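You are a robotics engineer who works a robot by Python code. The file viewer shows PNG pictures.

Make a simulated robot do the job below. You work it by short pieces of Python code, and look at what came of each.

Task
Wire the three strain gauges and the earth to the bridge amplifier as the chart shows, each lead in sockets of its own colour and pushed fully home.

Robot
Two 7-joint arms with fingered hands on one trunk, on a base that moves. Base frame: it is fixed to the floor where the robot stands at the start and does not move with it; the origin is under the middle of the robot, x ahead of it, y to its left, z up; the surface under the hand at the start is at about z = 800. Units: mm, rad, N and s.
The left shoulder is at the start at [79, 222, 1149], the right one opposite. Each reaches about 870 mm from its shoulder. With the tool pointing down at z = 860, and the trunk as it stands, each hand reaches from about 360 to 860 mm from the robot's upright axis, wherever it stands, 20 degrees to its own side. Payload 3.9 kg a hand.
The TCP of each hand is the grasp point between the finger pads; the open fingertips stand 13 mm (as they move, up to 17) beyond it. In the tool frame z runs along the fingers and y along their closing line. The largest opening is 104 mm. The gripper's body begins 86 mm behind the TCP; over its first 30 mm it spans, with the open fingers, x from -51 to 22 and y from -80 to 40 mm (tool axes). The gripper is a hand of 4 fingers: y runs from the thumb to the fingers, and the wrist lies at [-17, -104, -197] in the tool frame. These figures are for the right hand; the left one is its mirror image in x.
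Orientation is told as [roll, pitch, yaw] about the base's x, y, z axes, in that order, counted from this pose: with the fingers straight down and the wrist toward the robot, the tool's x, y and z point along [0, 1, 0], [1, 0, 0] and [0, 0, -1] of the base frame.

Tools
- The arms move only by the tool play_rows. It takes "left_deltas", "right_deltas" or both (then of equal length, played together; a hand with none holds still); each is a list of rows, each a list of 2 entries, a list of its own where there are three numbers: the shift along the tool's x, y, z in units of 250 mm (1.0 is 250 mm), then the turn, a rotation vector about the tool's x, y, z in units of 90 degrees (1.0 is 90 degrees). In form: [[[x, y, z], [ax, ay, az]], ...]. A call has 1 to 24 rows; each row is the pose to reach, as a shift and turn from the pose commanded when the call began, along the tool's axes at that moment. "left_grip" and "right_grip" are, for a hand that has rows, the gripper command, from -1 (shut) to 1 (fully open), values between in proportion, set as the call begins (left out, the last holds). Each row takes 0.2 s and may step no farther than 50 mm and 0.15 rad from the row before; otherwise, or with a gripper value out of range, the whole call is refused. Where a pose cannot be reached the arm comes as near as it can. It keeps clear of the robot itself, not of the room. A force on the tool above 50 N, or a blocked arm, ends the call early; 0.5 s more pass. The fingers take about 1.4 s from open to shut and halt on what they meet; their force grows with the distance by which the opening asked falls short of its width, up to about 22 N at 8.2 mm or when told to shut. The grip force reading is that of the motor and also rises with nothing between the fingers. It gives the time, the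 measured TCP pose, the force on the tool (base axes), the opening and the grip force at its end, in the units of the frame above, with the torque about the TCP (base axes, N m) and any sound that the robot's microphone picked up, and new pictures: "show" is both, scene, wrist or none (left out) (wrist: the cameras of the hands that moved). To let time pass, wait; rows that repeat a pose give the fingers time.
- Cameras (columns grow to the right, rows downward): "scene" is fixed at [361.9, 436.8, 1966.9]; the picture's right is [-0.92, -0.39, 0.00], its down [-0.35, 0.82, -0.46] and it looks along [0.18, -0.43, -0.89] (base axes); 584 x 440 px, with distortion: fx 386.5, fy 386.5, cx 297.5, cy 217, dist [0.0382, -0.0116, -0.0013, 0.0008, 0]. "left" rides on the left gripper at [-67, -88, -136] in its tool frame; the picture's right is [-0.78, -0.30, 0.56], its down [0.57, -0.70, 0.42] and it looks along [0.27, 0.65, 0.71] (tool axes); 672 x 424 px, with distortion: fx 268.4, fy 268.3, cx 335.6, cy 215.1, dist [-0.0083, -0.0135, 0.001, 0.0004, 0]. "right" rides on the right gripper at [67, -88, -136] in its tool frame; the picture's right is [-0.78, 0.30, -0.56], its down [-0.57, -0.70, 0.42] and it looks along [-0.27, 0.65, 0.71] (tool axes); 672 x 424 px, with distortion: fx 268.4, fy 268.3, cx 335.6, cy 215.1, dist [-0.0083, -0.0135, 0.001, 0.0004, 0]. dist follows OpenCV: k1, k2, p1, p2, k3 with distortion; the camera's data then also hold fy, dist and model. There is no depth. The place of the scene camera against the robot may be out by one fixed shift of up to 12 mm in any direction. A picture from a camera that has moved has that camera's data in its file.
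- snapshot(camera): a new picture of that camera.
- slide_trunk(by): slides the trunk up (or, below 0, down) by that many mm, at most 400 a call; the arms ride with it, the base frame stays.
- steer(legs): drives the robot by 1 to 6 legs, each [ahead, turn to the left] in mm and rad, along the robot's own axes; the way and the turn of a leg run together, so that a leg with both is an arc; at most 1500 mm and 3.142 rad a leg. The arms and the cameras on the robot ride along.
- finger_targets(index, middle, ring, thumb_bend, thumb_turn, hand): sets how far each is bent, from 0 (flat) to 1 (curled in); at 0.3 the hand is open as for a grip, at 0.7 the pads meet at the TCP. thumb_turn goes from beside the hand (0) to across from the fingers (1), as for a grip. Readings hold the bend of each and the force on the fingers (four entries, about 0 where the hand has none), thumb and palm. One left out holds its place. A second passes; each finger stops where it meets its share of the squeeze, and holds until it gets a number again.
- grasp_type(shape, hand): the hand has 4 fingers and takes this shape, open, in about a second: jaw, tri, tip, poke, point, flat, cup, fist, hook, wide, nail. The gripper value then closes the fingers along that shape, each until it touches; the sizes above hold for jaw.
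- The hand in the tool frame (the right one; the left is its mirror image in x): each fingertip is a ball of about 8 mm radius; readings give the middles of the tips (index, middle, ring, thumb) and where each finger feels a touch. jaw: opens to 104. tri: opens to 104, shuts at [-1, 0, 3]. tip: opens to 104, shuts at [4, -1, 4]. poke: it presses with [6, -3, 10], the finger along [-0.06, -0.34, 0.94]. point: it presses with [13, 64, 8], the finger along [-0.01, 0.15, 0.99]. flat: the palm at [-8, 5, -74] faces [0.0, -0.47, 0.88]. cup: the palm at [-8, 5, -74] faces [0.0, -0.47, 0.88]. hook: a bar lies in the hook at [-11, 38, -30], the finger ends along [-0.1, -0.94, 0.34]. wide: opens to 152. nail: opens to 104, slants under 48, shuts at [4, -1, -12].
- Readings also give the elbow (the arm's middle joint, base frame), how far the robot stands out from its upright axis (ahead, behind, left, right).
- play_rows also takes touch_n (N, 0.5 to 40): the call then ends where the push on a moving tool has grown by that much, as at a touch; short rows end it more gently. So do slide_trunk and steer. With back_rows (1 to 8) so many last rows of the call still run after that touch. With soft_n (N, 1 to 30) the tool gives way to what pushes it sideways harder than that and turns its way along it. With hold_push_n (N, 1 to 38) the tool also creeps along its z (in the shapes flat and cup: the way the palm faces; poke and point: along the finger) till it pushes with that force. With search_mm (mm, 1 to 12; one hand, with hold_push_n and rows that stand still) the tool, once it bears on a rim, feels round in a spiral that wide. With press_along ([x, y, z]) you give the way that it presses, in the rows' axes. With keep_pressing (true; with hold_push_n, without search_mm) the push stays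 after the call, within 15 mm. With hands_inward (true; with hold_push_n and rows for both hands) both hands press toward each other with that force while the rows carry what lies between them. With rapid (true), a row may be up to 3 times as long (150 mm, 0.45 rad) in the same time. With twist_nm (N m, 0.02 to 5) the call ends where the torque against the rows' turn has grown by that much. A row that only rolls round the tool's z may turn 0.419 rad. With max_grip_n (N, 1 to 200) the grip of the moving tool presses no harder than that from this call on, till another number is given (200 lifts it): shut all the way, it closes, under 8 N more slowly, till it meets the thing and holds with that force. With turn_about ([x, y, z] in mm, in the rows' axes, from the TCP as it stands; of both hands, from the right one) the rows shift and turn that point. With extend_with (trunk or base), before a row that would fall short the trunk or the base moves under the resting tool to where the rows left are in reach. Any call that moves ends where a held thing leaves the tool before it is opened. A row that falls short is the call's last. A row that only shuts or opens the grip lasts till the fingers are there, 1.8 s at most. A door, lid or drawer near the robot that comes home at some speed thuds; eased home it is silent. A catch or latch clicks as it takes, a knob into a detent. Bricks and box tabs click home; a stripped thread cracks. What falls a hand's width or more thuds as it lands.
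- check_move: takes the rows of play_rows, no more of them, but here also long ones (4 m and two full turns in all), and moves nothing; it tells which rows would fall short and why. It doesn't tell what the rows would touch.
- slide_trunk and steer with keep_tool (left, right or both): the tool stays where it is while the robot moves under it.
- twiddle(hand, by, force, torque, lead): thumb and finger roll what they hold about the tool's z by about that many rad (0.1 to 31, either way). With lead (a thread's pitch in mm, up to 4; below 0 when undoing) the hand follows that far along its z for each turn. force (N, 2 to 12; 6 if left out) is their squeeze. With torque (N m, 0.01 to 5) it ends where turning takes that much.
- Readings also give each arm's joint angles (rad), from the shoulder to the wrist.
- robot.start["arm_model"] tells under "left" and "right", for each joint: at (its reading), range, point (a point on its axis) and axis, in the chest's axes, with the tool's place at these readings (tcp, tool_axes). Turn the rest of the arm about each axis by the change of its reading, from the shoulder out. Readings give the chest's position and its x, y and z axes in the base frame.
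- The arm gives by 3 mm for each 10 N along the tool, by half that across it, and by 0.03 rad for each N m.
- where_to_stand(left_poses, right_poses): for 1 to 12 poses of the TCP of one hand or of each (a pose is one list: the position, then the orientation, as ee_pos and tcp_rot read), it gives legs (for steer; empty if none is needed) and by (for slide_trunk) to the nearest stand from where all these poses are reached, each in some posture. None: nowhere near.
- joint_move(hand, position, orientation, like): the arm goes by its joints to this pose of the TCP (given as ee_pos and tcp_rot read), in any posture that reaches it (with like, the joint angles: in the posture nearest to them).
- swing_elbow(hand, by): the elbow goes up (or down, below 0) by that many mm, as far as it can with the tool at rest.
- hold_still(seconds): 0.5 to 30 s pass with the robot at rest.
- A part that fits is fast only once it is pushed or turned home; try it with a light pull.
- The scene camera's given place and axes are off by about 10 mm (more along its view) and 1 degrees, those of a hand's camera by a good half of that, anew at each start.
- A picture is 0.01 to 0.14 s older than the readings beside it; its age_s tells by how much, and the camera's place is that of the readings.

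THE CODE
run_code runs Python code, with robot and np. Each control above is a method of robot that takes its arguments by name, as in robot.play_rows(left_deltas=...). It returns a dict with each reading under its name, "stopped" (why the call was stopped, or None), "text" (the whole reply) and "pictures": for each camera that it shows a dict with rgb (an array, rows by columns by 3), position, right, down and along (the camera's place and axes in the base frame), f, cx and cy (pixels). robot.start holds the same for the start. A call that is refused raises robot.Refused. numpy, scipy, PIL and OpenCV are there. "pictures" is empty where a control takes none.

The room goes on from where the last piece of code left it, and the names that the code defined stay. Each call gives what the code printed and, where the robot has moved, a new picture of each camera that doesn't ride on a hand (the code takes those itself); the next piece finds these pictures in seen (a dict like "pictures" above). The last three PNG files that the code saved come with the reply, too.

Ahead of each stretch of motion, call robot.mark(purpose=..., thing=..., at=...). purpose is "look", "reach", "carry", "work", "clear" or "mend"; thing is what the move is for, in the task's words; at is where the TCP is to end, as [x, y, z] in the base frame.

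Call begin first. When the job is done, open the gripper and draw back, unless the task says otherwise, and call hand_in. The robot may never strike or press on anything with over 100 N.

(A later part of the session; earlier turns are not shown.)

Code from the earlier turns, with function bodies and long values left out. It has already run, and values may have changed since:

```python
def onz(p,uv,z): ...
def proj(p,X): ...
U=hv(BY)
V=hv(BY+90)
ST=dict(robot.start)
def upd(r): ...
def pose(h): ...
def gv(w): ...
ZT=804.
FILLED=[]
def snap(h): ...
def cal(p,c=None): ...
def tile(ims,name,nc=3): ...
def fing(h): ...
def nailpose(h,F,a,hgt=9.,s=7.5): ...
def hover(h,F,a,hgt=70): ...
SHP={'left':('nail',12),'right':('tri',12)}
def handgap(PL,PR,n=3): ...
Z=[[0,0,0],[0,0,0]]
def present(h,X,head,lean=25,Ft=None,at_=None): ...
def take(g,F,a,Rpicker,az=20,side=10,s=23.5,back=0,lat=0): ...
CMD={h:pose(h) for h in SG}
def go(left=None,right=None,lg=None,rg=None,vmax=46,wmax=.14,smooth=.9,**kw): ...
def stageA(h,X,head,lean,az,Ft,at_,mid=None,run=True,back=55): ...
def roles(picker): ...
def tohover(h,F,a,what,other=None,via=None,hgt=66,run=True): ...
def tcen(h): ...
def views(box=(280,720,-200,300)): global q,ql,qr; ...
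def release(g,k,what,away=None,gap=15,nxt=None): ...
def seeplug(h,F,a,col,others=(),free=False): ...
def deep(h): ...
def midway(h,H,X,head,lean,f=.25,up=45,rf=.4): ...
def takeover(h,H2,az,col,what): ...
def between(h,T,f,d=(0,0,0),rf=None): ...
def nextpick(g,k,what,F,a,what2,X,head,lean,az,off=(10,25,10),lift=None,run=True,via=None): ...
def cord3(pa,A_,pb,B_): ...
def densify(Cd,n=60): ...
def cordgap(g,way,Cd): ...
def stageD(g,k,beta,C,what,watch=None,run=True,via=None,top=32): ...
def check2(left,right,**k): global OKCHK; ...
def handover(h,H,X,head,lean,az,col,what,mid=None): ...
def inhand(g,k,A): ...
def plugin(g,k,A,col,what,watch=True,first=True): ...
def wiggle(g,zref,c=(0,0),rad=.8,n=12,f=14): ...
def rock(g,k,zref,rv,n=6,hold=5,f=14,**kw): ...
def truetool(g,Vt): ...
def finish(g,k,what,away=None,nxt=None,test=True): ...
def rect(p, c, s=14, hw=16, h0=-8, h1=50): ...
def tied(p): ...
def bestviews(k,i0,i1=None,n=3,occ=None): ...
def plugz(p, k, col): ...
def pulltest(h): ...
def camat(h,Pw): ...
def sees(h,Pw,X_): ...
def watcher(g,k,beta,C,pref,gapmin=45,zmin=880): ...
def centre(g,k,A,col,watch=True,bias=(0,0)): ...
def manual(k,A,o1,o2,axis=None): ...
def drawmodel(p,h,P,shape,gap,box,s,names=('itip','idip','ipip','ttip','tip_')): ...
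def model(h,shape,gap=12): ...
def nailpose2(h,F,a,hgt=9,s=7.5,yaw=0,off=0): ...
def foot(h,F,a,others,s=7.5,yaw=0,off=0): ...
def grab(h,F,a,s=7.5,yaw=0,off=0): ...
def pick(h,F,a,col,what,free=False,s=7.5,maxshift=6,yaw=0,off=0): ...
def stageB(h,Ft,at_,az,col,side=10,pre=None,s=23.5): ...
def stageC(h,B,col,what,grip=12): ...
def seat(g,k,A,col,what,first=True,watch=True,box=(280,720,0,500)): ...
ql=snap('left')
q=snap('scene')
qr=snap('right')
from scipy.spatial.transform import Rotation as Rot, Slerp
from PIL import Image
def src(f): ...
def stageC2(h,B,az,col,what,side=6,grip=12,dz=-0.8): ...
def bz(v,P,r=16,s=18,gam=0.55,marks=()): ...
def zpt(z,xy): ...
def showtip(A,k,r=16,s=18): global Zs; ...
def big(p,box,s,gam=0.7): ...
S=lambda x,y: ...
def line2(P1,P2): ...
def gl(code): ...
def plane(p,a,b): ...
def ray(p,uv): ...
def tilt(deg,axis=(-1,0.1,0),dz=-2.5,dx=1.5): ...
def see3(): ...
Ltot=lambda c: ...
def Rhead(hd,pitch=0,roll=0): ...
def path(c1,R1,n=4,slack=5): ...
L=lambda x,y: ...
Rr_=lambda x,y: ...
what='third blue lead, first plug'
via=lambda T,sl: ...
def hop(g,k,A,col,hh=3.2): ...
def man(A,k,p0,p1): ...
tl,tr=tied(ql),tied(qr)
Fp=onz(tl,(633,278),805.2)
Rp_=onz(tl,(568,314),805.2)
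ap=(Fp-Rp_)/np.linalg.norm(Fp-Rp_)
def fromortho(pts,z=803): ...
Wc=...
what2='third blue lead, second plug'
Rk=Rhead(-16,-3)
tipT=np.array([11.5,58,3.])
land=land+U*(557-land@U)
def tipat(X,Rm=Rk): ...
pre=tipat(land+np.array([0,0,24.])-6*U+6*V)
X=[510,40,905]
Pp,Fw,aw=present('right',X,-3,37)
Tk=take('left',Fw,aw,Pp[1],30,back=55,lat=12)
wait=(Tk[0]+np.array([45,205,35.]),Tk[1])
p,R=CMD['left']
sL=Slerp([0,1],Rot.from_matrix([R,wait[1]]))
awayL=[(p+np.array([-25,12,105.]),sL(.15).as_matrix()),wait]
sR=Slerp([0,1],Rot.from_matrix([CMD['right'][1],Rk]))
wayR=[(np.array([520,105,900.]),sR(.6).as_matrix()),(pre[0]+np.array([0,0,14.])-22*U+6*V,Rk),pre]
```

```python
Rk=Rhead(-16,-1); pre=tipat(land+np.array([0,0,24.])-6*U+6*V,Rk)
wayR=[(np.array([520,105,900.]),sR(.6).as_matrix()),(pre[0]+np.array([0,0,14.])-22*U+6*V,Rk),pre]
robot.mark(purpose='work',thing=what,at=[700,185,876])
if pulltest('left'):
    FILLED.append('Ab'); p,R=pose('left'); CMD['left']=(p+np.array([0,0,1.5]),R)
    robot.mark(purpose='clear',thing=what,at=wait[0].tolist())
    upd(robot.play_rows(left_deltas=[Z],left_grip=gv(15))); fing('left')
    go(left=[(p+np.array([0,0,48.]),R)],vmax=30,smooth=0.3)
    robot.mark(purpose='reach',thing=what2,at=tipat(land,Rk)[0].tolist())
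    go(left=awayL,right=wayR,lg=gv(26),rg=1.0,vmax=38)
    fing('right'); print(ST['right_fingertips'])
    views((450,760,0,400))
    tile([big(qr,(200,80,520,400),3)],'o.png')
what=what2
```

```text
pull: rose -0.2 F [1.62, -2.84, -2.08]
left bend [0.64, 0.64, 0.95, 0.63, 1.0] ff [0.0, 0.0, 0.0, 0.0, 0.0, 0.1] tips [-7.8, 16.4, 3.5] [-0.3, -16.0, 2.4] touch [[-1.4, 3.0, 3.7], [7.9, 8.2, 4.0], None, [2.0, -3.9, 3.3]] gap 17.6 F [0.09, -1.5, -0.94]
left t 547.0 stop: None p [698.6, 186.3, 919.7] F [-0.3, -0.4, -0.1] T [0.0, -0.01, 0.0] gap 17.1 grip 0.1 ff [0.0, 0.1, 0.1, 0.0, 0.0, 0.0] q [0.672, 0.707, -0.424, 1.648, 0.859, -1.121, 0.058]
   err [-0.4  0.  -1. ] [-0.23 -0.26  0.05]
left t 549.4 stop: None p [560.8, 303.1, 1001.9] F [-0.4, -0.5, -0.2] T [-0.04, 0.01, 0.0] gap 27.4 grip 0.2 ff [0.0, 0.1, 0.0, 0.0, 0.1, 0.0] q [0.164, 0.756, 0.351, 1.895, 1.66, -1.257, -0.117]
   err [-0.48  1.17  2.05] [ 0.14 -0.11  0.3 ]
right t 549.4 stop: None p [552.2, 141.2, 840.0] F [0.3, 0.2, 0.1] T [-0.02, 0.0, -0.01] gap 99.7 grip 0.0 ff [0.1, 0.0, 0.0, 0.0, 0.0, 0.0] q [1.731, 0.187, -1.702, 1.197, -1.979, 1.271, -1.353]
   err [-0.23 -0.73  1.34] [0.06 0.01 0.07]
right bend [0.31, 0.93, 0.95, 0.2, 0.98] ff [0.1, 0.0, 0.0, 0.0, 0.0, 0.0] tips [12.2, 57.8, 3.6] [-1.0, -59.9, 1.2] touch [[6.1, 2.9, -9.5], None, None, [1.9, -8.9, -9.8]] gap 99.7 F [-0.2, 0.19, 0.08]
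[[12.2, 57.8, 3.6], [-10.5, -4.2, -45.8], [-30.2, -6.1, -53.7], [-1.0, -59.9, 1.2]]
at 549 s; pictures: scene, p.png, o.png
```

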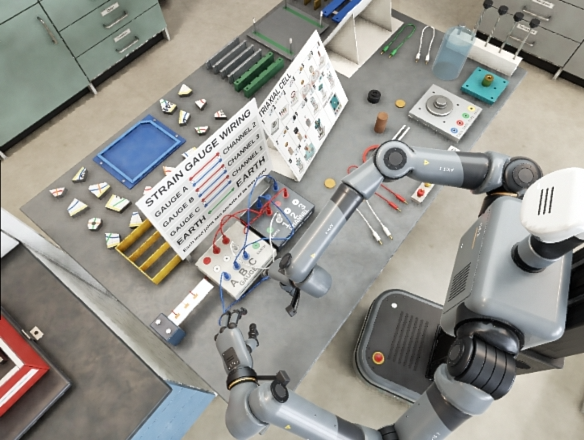

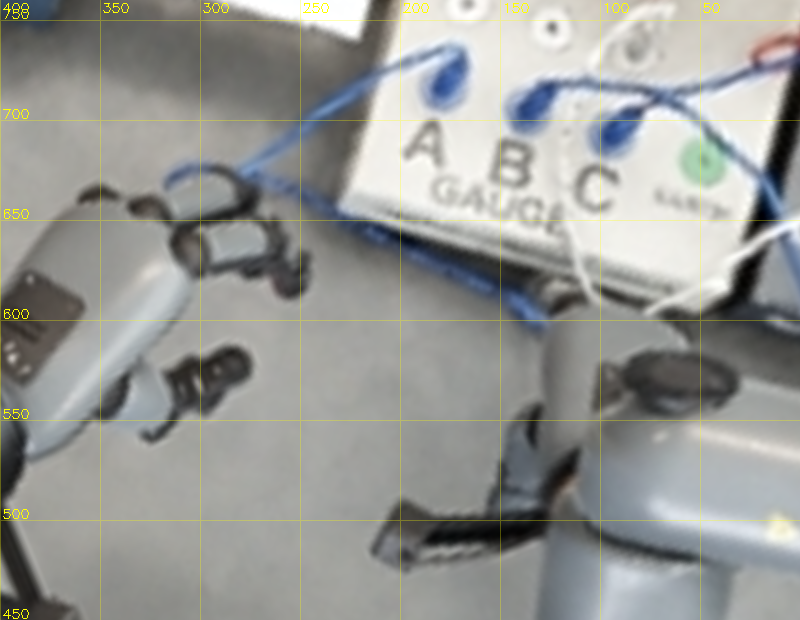

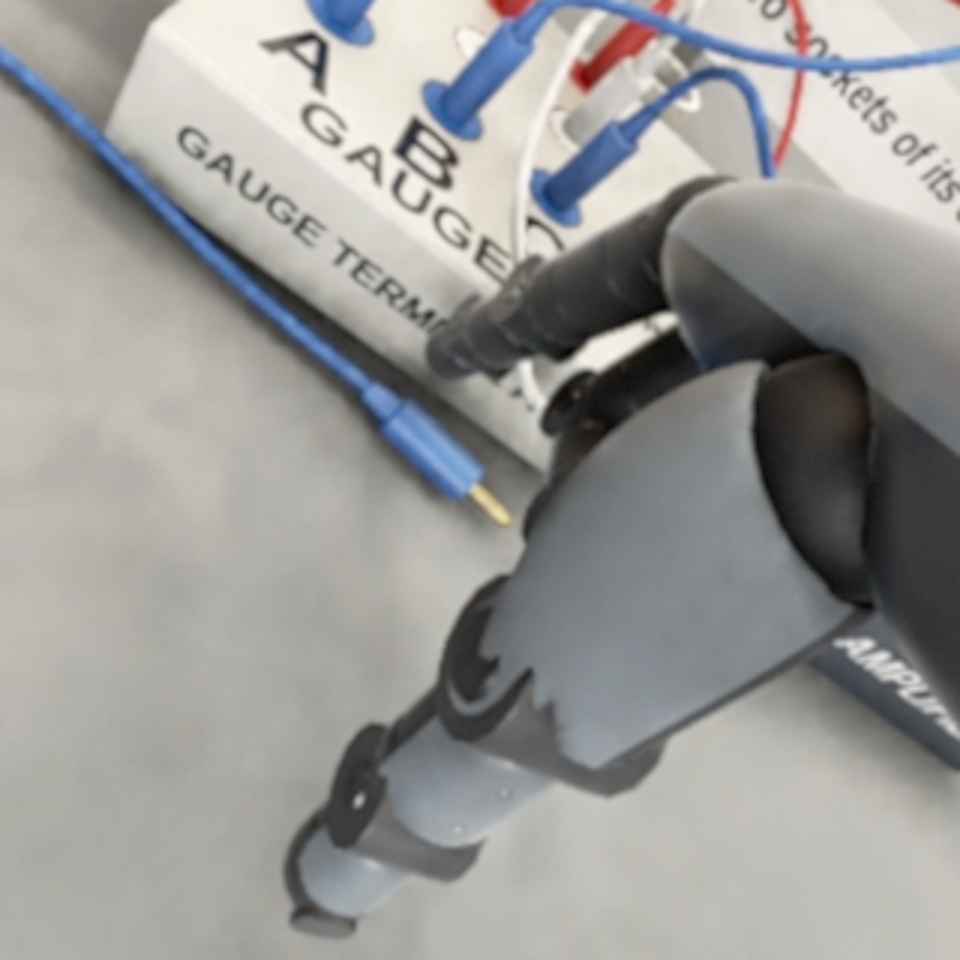

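```python
Fp,ap=seeplug('right',Fp,ap,'b')
cq=cal(qr)
for uv in ((215,240),(330,318),(440,400),(535,465)): print('wall u',onz(cq,(200+uv[0]/3,80+uv[1]/3),ZT)@U)
print('plug u',Fp@U,(Fp-30*ap)@U, 'tip now',(pose('right')[0]+pose('right')[1]@np.array([12.2,57.8,3.6])),(pose('right')[0]+pose('right')[1]@np.array([12.2,57.8,3.6]))@U)
```

```text
plug [594.46 108.76 805.17] phi -116.4 tilt -0.0 q 0.92
footprint []
wall u 567.7887779685783
wall u 569.6401886500721
wall u 568.9857997134817
wall u 570.5340443076793
plug u 542.3923270567269 547.8939415721093 tip now [611.18 137.06 837.4 ] 550.7706093529324
at 549 s; pictures: o.png
```

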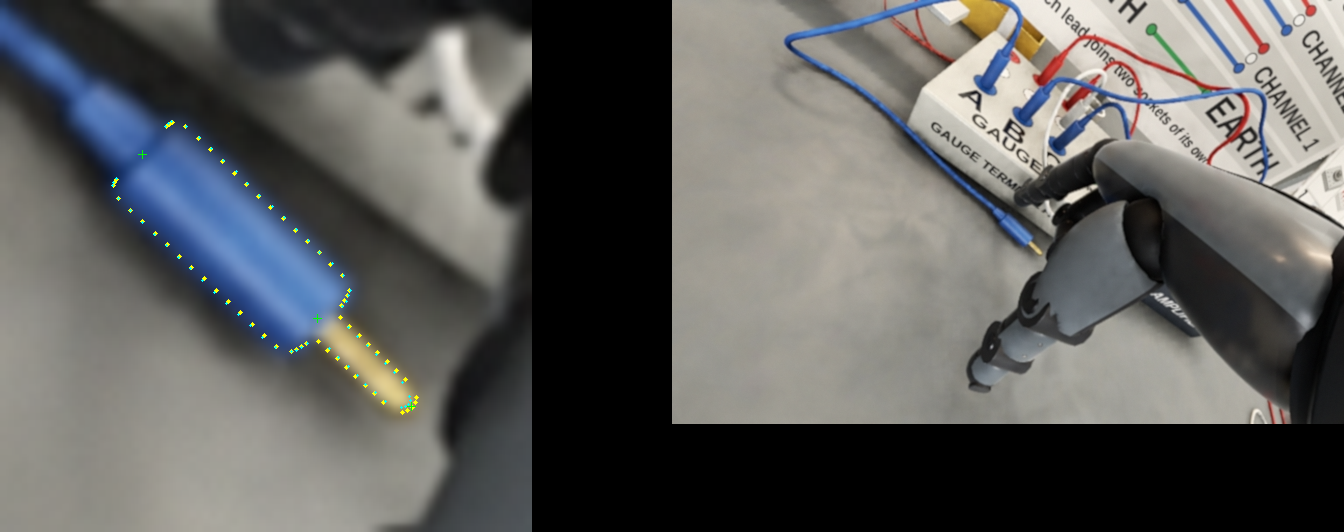

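```python
tipT=np.array([12.2,57.8,3.6]); e=pose('right')[0]-CMD['right'][0]
land=Fp-26*ap; land=land+U*(558-land@U); land[2]=ZT+14
robot.mark(purpose='mend',thing='third blue lead, rake its plug away from the box',at=tipat(land-48*U,Rk)[0].tolist())
go(right=[tipat(land+np.array([0,0,12.])-0.5*e,Rk),tipat(land-0.5*e,Rk)],vmax=5,touch_n=3)
fing('right')
z0=pose('right')[0][2]-3.6-ZT; print('tip height',z0)
if z0<17:
    go(right=[tipat(land-7*U+np.array([0,0,-3.])-0.5*e,Rk),tipat(land-50*U+4*V+np.array([0,0,-3.5])-0.5*e,Rk)],vmax=12)
    qq=snap('right'); tile([big(qq,(100,0,520,400),2)],'o.png')
```

```text
right t 551.2 stop: None p [557.0, 134.1, 816.0] F [1.3, -1.0, 0.1] T [-0.02, -0.03, -0.02] gap 99.9 grip 0.0 ff [0.9, 0.0, 0.1, 0.0, 0.0, 0.1] q [1.695, 0.176, -1.731, 1.175, -2.007, 1.234, -1.342]
   err [-0.54  0.54  0.68] [ 0.09 -0.12  0.07]
right bend [0.31, 0.93, 0.95, 0.2, 0.98] ff [0.9, 0.0, 0.1, 0.0, 0.0, 0.1] tips [12.2, 57.8, 3.6] [-1.0, -59.9, 1.2] touch [[13.1, 53.2, 7.5], None, None, None] gap 99.9 F [-0.2, 0.19, 0.08]
tip height 13.230339097768365
right t 552.6 stop: None p [511.1, 151.4, 811.2] F [-0.1, 0.7, 0.0] T [-0.02, 0.0, 0.01] gap 99.8 grip 0.0 ff [0.1, 0.0, 0.0, 0.1, 0.0, 0.0] q [1.719, 0.134, -1.73, 1.267, -2.012, 1.297, -1.223]
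   err [ 0.58  0.38 -0.62] [ 0.21 -0.09 -0.04]
at 553 s; pictures: scene, o.png
```

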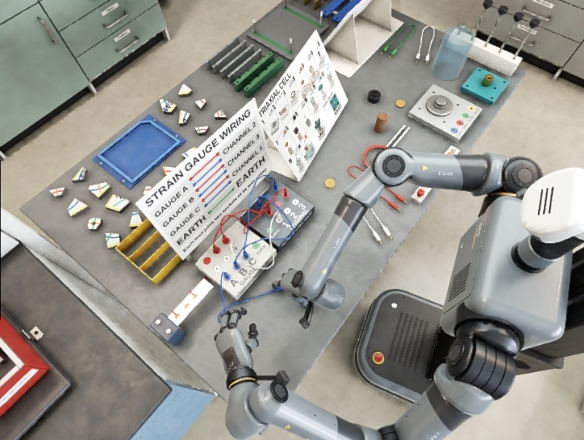

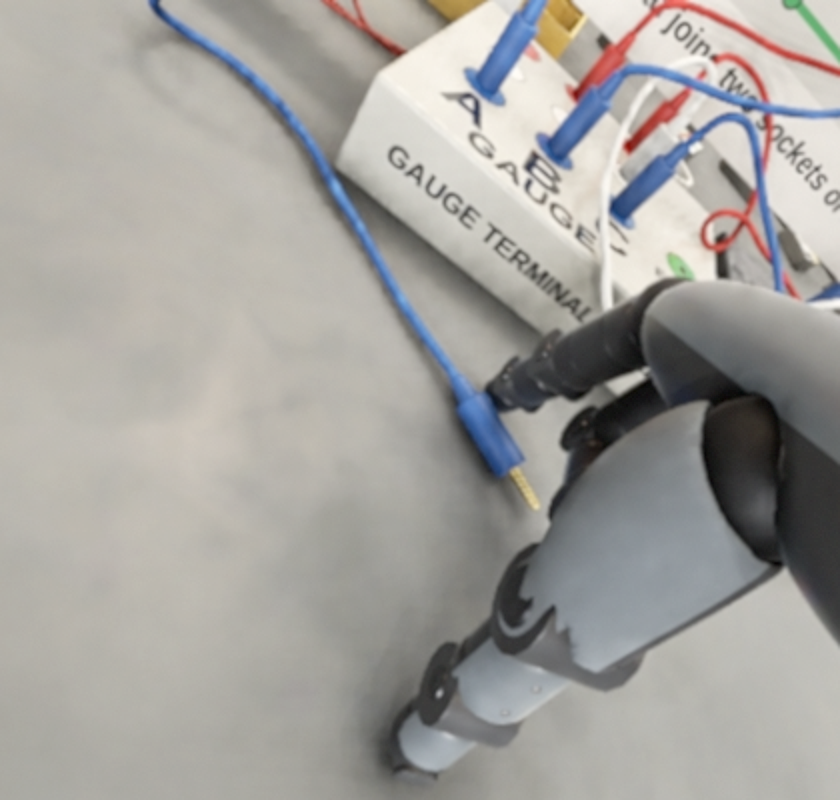

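```python
cq=cal(qq)
F0=onz(cq,(100+510/2,468/2),805.2); R0_=onz(cq,(100+470/2,398/2),805.2); a0=(F0-R0_)/np.linalg.norm(F0-R0_)
Fp,ap=seeplug('right',F0,a0,'b')
SHP['right']=('nail',24); Tp=nailpose('right',Fp,ap); Hh=hover('right',Fp,ap,52)
p,R=CMD['right']; via=[(p+np.array([3,0,26.]),R)]
tohover('right',Fp,ap,what,via=via,hgt=52,run=False); print(OKCHK)
```

```text
plug [540.43 137.65 805.17] phi -137.1 tilt -0.0 q 0.78
footprint []
left 7 rows {}
right 7 rows {}
hands (22.8, 'tn1', 'cam') 6
['every row is in reach']
right 1 rows {'table': (1.0, 'itip', 0)}
other hand at pick [(48.0, 'tn1', 'wrist')]
True
at 553 s; pictures: scene, o.png
```

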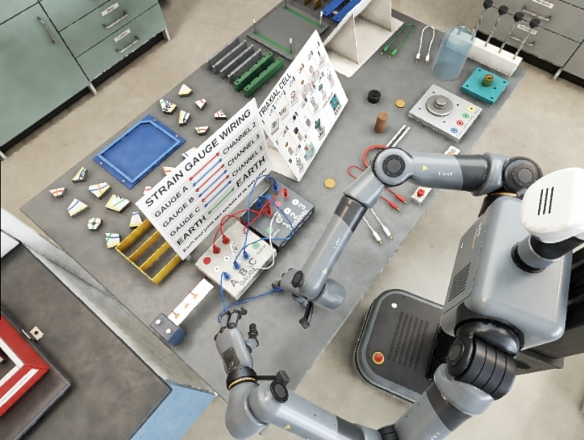

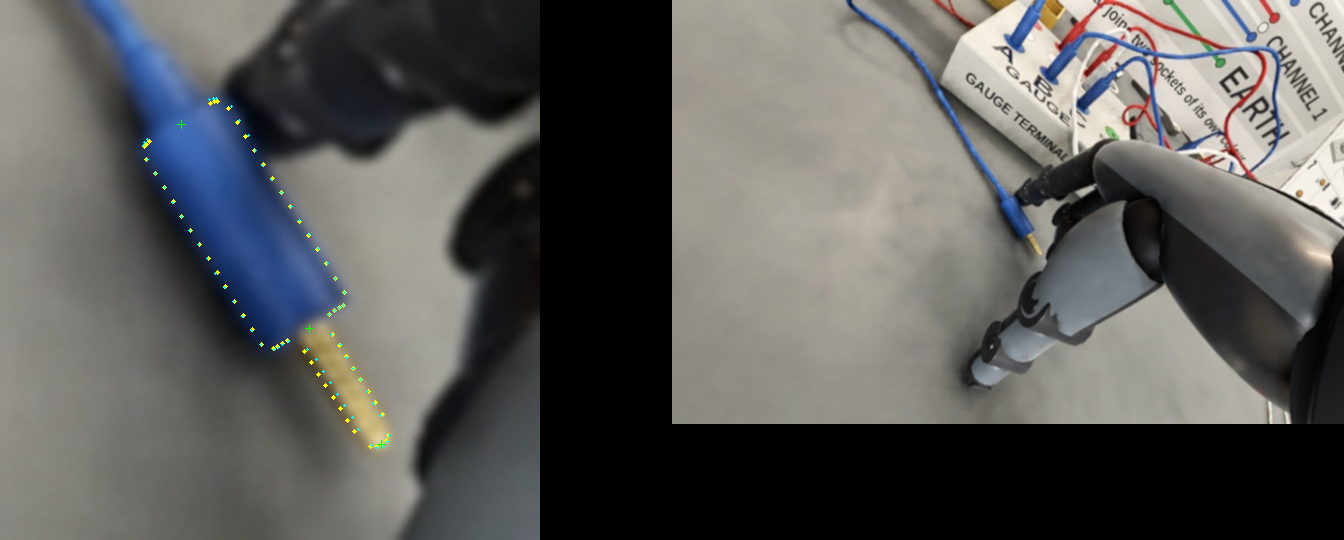

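```python
wait2=(CMD['left'][0]+np.array([20,50,15.]),CMD['left'][1])
tohover('right',Fp,ap,what,via=via,other=[wait2],hgt=52,run=False)
if OKCHK:
    tohover('right',Fp,ap,what,via=via,other=[wait2],hgt=52)
    if abs(ST['right_finger_gap']-23)>3: print('gap',ST['right_finger_gap'])
    else:
        H=pick('right',Fp,ap,'b',what); print(H, H is not None and deep('right'))
```

```text
left 7 rows {}
right 7 rows {}
hands (70.3, 'tn1', 'cam') 3
['every row is in reach']
right 1 rows {'table': (1.0, 'itip', 0)}
other hand at pick [(97.3, 'tn1', 'cam')]
left 7 rows {}
right 7 rows {}
hands (70.3, 'tn1', 'cam') 3
['every row is in reach']
right 1 rows {'table': (1.0, 'itip', 0)}
other hand at pick [(97.3, 'tn1', 'cam')]
left t 554.6 stop: None p [582.3, 352.9, 1016.9] F [0.9, -0.5, 1.1] T [0.0, 0.03, 0.02] gap 27.4 grip 0.1 ff [0.0, 0.0, 0.1, 0.1, 0.0, 0.1] q [0.276, 0.817, 0.382, 1.689, 1.723, -1.344, -0.202]
   err [1.19 0.56 1.33] [ 0.03 -0.23  0.02]
right t 554.6 stop: None p [523.2, 145.1, 838.7] F [-0.3, -0.2, -0.4] T [0.0, 0.0, -0.05] gap 40.0 grip 0.1 ff [0.1, 0.0, 0.0, 0.0, 0.0, 0.1] q [1.648, -0.072, -1.566, 0.808, -1.911, 1.716, -0.932]
   err [ 0.18  0.95 -0.27] [-0.11  0.07 -0.1 ]
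gap 40.0
at 555 s; pictures: scene
```

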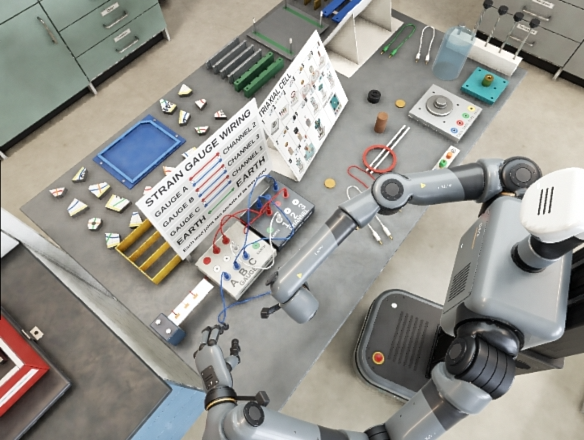

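```python
H=pick('right',Fp,ap,'b',what); print(H, H is not None and deep('right'))
```

```text
plug [539.46 138.9  805.17] phi -138.1 tilt -0.0 q 0.75
right t 555.9 stop: None p [542.3, 139.8, 808.5] F [0.2, 0.0, 0.7] T [0.03, -0.03, 0.0] gap 22.5 grip 0.1 ff [0.0, 0.1, 0.0, 0.0, 0.1, 0.0] q [1.595, -0.143, -1.595, 0.644, -1.937, 1.653, -0.995]
   err [ 0.94 -1.1   0.53] [-0.24  0.06  0.13]
right t 557.7 stop: stopped in row 6 (right hand): the force on the tool changed by as much as was asked; the commanded pose now lies on the row's line, as far along as the tool got p [541.4, 140.6, 796.6] F [-0.1, 0.9, 1.1] T [-0.01, 0.01, -0.02] gap 22.6 grip 0.1 ff [0.3, 0.0, 0.0, 0.0, 0.1, 0.0] q [1.545, -0.159, -1.545, 0.625, -2.026, 1.656, -0.998]
  !! ["stopped in row 6 (right hand): the force on the tool changed by as much as was asked; the commanded pose now lies on the row's line, as far along as the tool got"]
right bend [0.72, 0.93, 0.95, 0.5, 1.0] ff [0.3, 0.0, 0.0, 0.0, 0.1, 0.0] tips [9.2, 17.5, -11.2] [1.7, -20.2, -12.0] touch [[13.1, 53.2, 7.5], None, None, None] gap 22.6 F [-0.2, 0.19, 0.08]
(array([558.3 , 130.4 , 807.85]), array([532.4 , 158.81, 808.54])) aim [545.04 143.91 805.17]
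tips above table 9.0
right t 559.4 stop: None p [540.3, 140.6, 794.8] F [0.9, -0.5, 3.4] T [0.02, -0.01, 0.0] gap 8.9 grip 4.9 ff [6.0, 0.0, 0.0, 0.1, 4.4, 0.0] q [1.543, -0.164, -1.545, 0.616, -2.026, 1.655, -1.0]
right bend [0.75, 0.98, 1.0, 0.5, 1.0] ff [6.0, 0.0, 0.0, 0.1, 4.4, 0.0] tips [8.7, 9.4, -11.1] [0.5, -14.0, -13.5] touch [[6.7, 5.3, -10.4], None, None, [2.3, -7.7, -10.9]] gap 8.9 F [0.24, -0.5, 1.91]
right t 560.2 stop: None p [540.5, 141.0, 809.2] F [-0.9, 0.9, 0.1] T [-0.02, -0.01, 0.0] gap 7.8 grip 4.6 ff [3.7, 0.0, 0.0, 0.0, 3.4, 0.0] q [1.567, -0.136, -1.534, 0.663, -2.012, 1.679, -0.991]
right bend [0.75, 0.99, 1.0, 0.5, 1.0] ff [3.7, 0.0, 0.0, 0.0, 3.4, 0.0] tips [8.7, 9.4, -11.1] [0.5, -14.0, -13.5] touch [[6.5, 4.2, -11.4], None, None, [1.4, -8.2, -12.9]] gap 7.8 F [0.24, -0.5, 1.91]
held F [ -3.41  -0.99 -10.13] a [-0.96  0.26 -0.03] tip [-19.8    3.49 -10.69] theta -2.0 side 15.3 grip s 7.7
touch z -12.2
(array([ -3.41,  -0.99, -10.13]), array([-0.96,  0.26, -0.03])) True
at 560 s; pictures: scene, o.png
```

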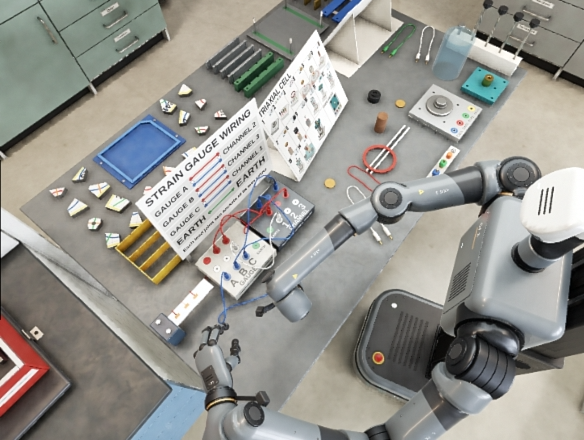

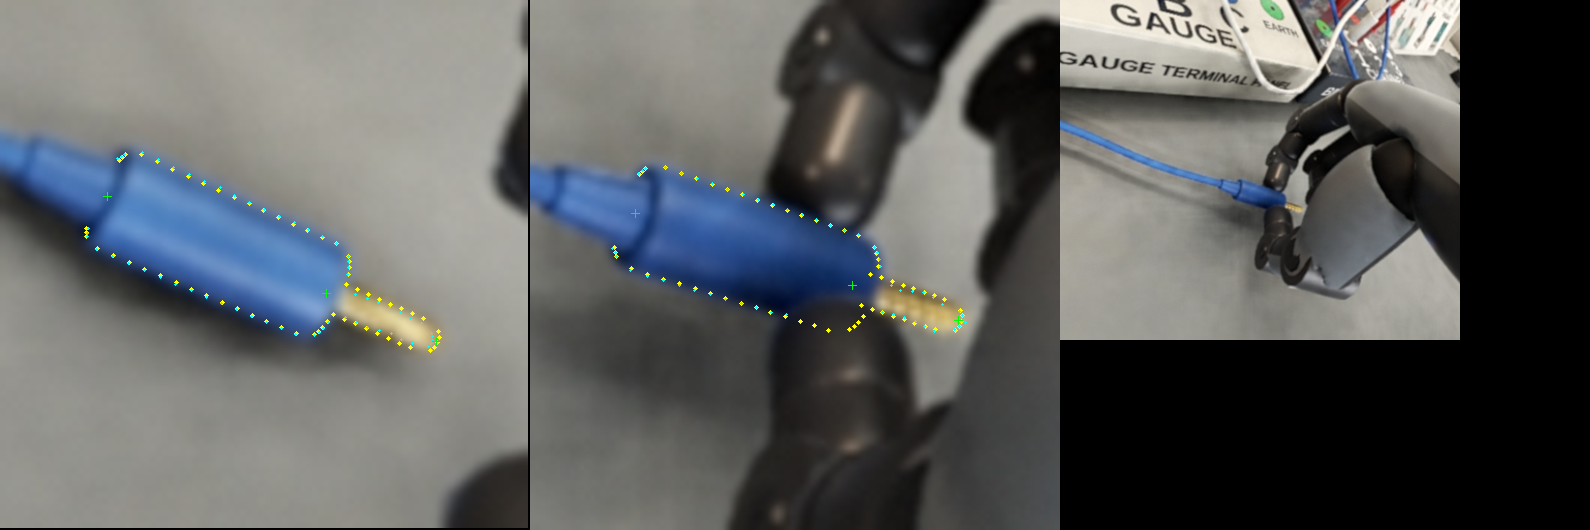

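```python
X=[492,10,905]
m=midway('right',H,X,-3,37,f=0.25,up=30,rf=0.3); m=[(np.array([508,112,856.]),m[0][1])]
stageA('right',X,-3,37,30,*H,mid=m,run=False); print(OKCHK)
def twoviews():
    views((350,760,-200,400))
    Image.fromarray(np.vstack([ql['rgb'],qr['rgb']])).resize((1008,1272),Image.LANCZOS).save('o.png')
if OKCHK:
    H2=handover('right',H,X,-3,37,30,'b',what,mid=m); print(H2)
    twoviews()
```

```text
left 11 rows {}
right 11 rows {'table': (23.2, 'itip', 0)}
hands (48.4, 'tn1', 'tip_') 10
['every row is in reach']
True
left 11 rows {}
right 11 rows {'table': (23.2, 'itip', 0)}
hands (48.4, 'tn1', 'tip_') 10
['every row is in reach']
left t 562.9 stop: None p [497.9, 65.9, 965.4] F [-0.9, -0.6, 0.8] T [0.01, 0.01, 0.0] gap 27.4 grip 0.1 ff [0.0, 0.0, 0.1, 0.0, 0.0, 0.0] q [0.038, 0.557, -0.209, 2.386, 0.937, -0.96, 0.374]
   err [-0.29 -1.06  0.57] [ 0.06 -0.03 -0.16]
right t 562.9 stop: None p [495.4, 19.9, 900.6] F [0.2, -0.2, -0.5] T [0.02, 0.0, 0.0] gap 7.8 grip 4.9 ff [3.7, 0.1, 0.0, 0.1, 3.4, 0.0] q [1.33, 1.18, -1.501, 2.143, -2.52, 0.572, -0.688]
   err [ 1.03 -0.01 -1.05] [ 0.06  0.08 -0.28]
right bend [0.75, 1.0, 1.0, 0.5, 1.0] ff [3.7, 0.1, 0.0, 0.1, 3.4, 0.0] tips [8.7, 9.4, -11.1] [0.6, -13.5, -14.1] touch [[7.2, 4.0, -12.3], None, None, [2.2, -7.8, -12.6]] gap 7.8 F [0.24, -0.5, 1.91]

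held F [ -0.69  -2.29 -10.58] a [-0.97  0.21 -0.11] tip [-17.21   1.22 -12.46] theta -6.5 side 11.9 grip s None
plug axis [-0.1  -0.66 -0.75]
(array([ -0.69,  -2.29, -10.58]), array([-0.97,  0.21, -0.11]))
at 563 s; pictures: scene, p.png, o.png
```

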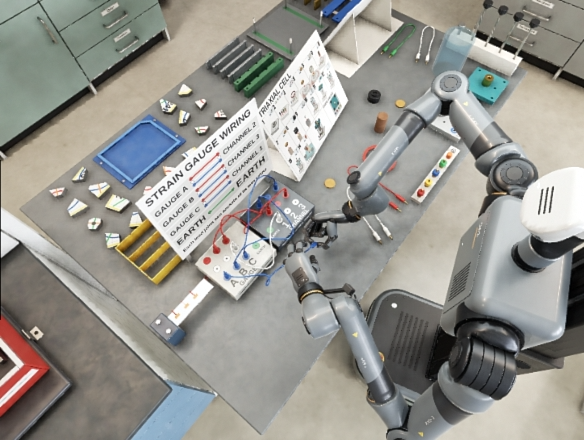

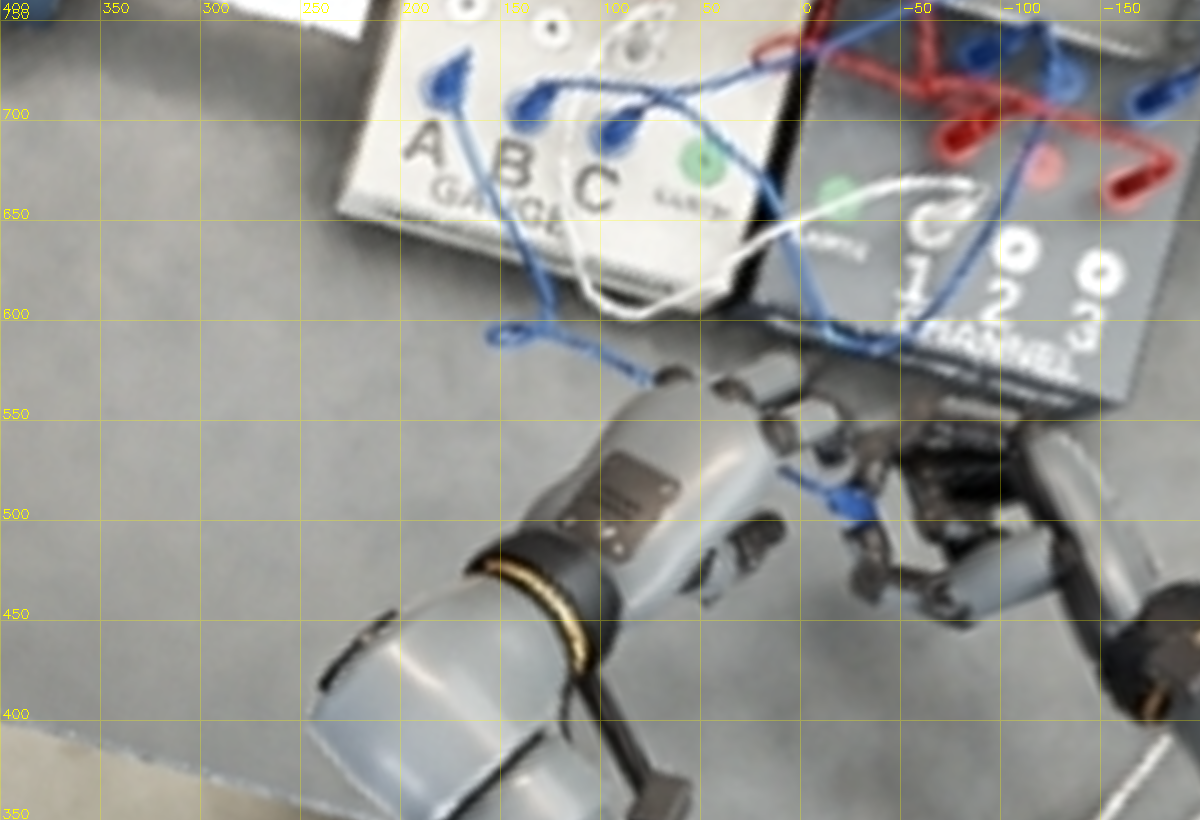

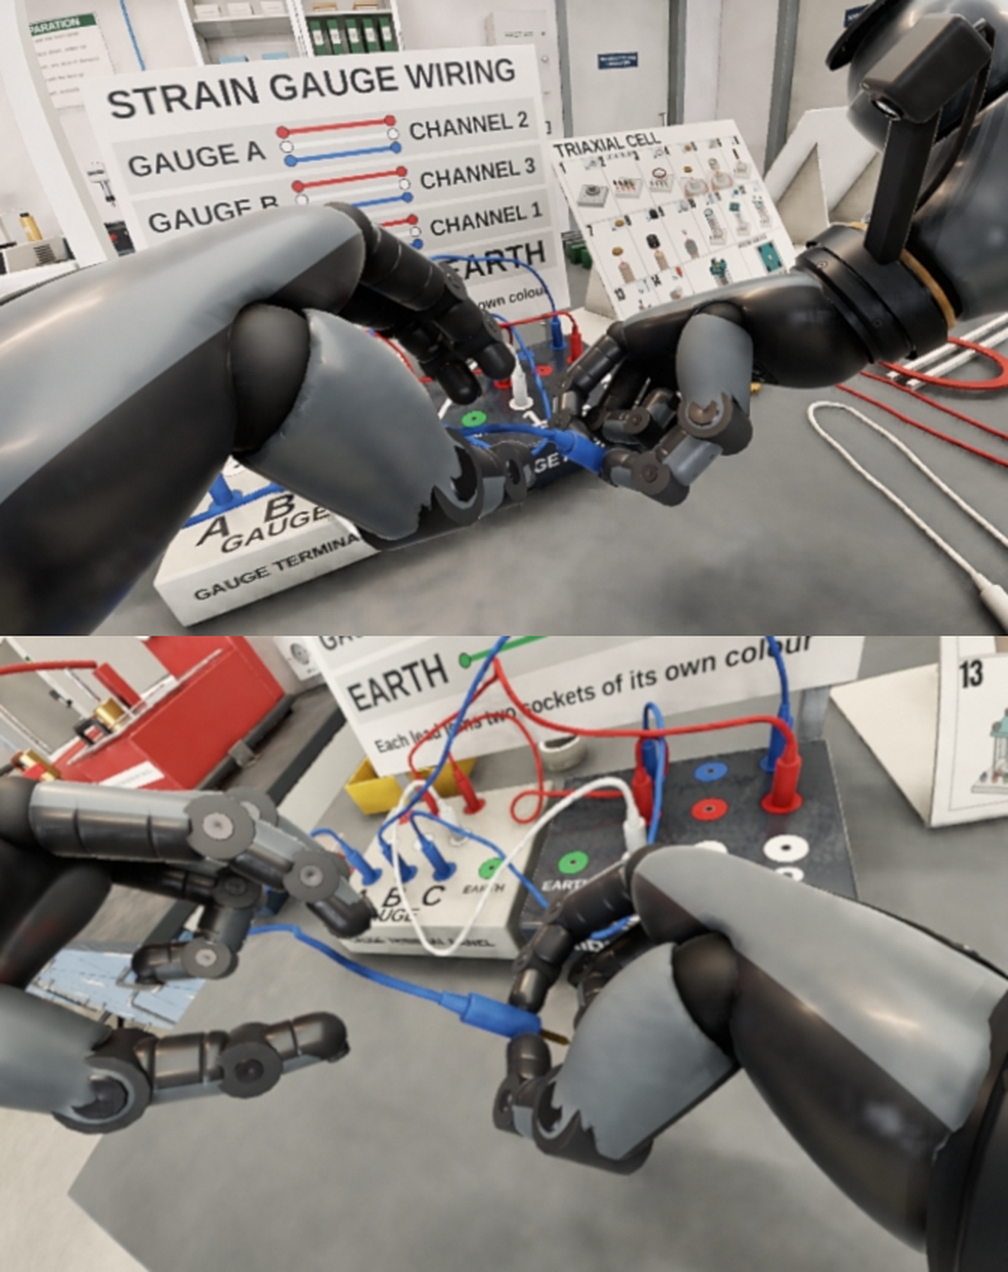

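```python
tl,tr=tied(ql),tied(qr)
Rp=[(x/1.5,y/1.5-424) for x,y in [(445,997),(400,985),(360,970),(320,948),(290,930),(255,930)]]
Lp=[(x/1.5,y/1.5) for x,y in [(560,439),(520,430),(485,428),(450,432),(380,450),(300,480),(250,500)]]
C1=cord3(tr,Rp,tl,Lp); print(C1.round(1))
C2=cord3(tr,Rp,q,fromortho([(510,-28),(525,10),(548,45),(570,75),(585,100),(597,130),(595,158)],804.2)); print(C2.round(1))
P=pose('right'); Fw=P[0]+P[1]@H2[0]; aw=P[1]@H2[1]; print('rear',Fw-42*aw)
T=take('left',Fw,aw,P[1],30,10); print(((C1[:,:3]-T[0])@T[1]).round(0)); print(((C2[:,:3]-T[0])@T[1]).round(0))
```

```text
[[497.3  36.5 933.4   0.1]
 [499.3  50.1 943.7   0.2]
 [505.3  64.8 950.3   0.1]
 [523.2  91.7 948.9   0.1]
 [557.  137.7 933.8   0.1]
 [554.5 153.9 940.    6. ]]
[[517.9  55.9 901.1   0. ]
 [593.8 153.8 812.7   0.1]
 [507.5  67.5 947.6   0. ]
 [578.7 161.1 893.1   0. ]
 [570.4 154.8 922.3   0. ]
 [571.1 176.  929.1   0. ]]
rear [496.55  38.89 938.08]
[[  4.   4.  -9.]
 [  7.   6. -26.]
 [ 15.   9. -41.]
 [ 41.  15. -58.]
 [ 96.  23. -79.]
 [101.  18. -95.]]
[[  46.    3.    0.]
 [ 198.    1.   -5.]
 [  19.    9.  -41.]
 [ 146.   18.  -67.]
 [ 120.   25.  -83.]
 [ 130.   21. -103.]]
at 563 s; pictures: none, as the robot has not moved
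```

```python
robot.mark(purpose='reach',thing=what,at=T[0].tolist())
B=stageB('right',*H2,30,'b'); print(B)
```

```text
gap [(3.0, 'tn1', 'tip_'), (4.6, 'mn', 'itip')]
left t 564.1 stop: None p [493.9, 29.6, 928.2] F [-0.6, -0.1, 0.2] T [-0.01, -0.01, 0.0] gap 27.7 grip 0.0 ff [0.0, 0.0, 0.0, 0.0, 0.1, 0.1] q [0.014, 0.483, -0.323, 2.316, 0.894, -0.883, 0.367]
   err [1.48 0.77 0.53] [-0.16 -0.2   0.22]
right bend [0.75, 1.0, 1.0, 0.5, 1.0] ff [3.6, 0.0, 0.0, 0.0, 3.6, 0.0] tips [8.7, 9.4, -11.1] [0.6, -13.5, -14.1] touch [[6.8, 3.9, -12.0], None, None, [1.8, -8.7, -11.8]] gap 7.7 F [0.24, -0.5, 1.91]
held F [-1.3  -1.38 -9.13] a [-0.97  0.24  0.  ] tip [-17.8    2.73  -9.07] theta 0.2 side 14.0 grip s None
in placer [ 2.86 -4.38 28.48] [ 0.12 -0.2   0.97] off [-1.87 -0.93  1.63]
(array([-1.3 , -1.38, -9.13]), array([-0.97,  0.24,  0.  ]), array([ 2.86, -4.38, 28.48]), array([ 0.12, -0.2 ,  0.97]), array([-1.87, -0.93,  1.63]))
at 565 s; pictures: scene, o.png
```

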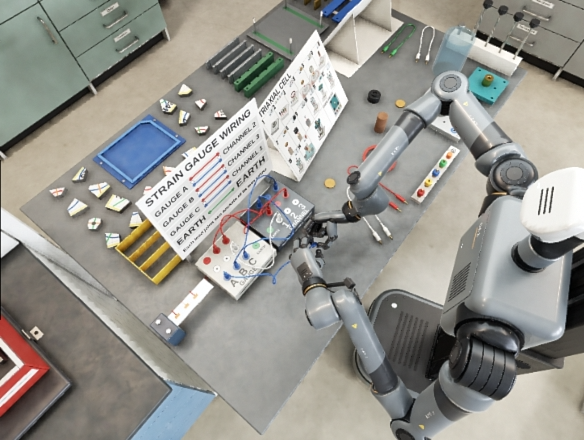

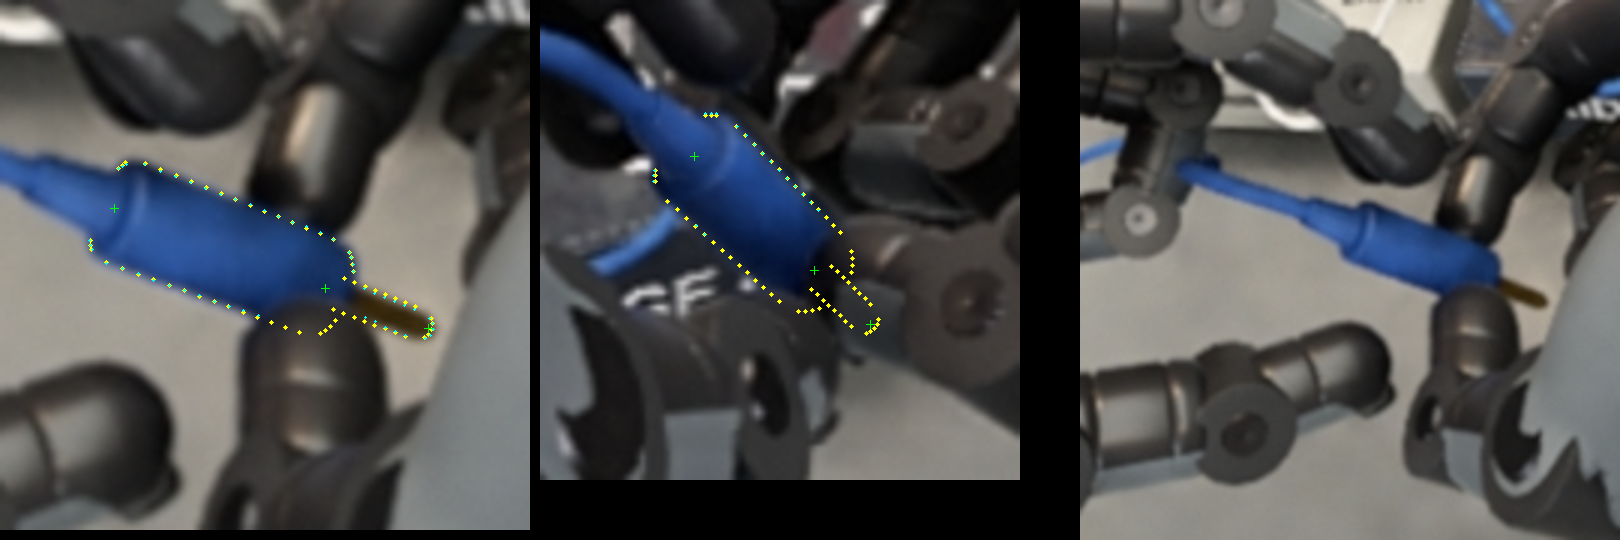

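```python
B_=(B[0],B[1],B[2],B[3],B[4]-np.array([0,0,1.2]))
C=stageC('right',B_,'b',what); print(C)
views((520,800,-220,260))
tl,tr=tied(ql),tied(qr)
Image.fromarray(qr['rgb']).resize((1344,848),Image.LANCZOS).save('o.png')
```

```text
left bend [0.69, 0.7, 0.99, 0.67, 1.0] ff [4.2, 4.6, 0.0, 0.0, 6.6, 0.0] tips [-7.9, 10.2, 3.9] [-0.2, -11.9, 1.8] touch [[-3.9, 5.7, 2.7], [5.9, 2.6, 6.2], None, [0.2, -4.6, 3.0]] gap 3.7 F [1.07, 0.21, 0.29]
right bend [0.75, 1.0, 1.0, 0.5, 1.0] ff [3.1, 0.0, 0.0, 0.0, 4.6, 0.1] tips [8.7, 9.4, -11.1] [-0.1, -13.9, -14.0] touch [[5.9, 2.9, -12.2], None, None, [2.6, -7.5, -11.2]] gap 7.7 F [-0.88, -0.29, -0.54]
left bend [0.69, 0.71, 1.0, 0.67, 1.0] ff [4.1, 3.9, 0.0, 0.0, 7.6, 0.1] tips [-7.9, 10.2, 3.9] [-0.2, -11.9, 1.8] touch [[-5.0, 6.1, 3.1], [6.6, 4.0, 4.8], None, [0.8, -5.6, 2.8]] gap 3.3 F [1.07, 0.21, 0.29]
held F [ 4.53 -4.1  28.66] a [ 0.11 -0.12  0.99] tip [ 6.39 -6.18 45.43] theta 83.7 side -7.0 grip s 25.3
(array([ 4.53, -4.1 , 28.66]), array([ 0.11, -0.12,  0.99]))
at 570 s; pictures: scene, p.png, o.png
```

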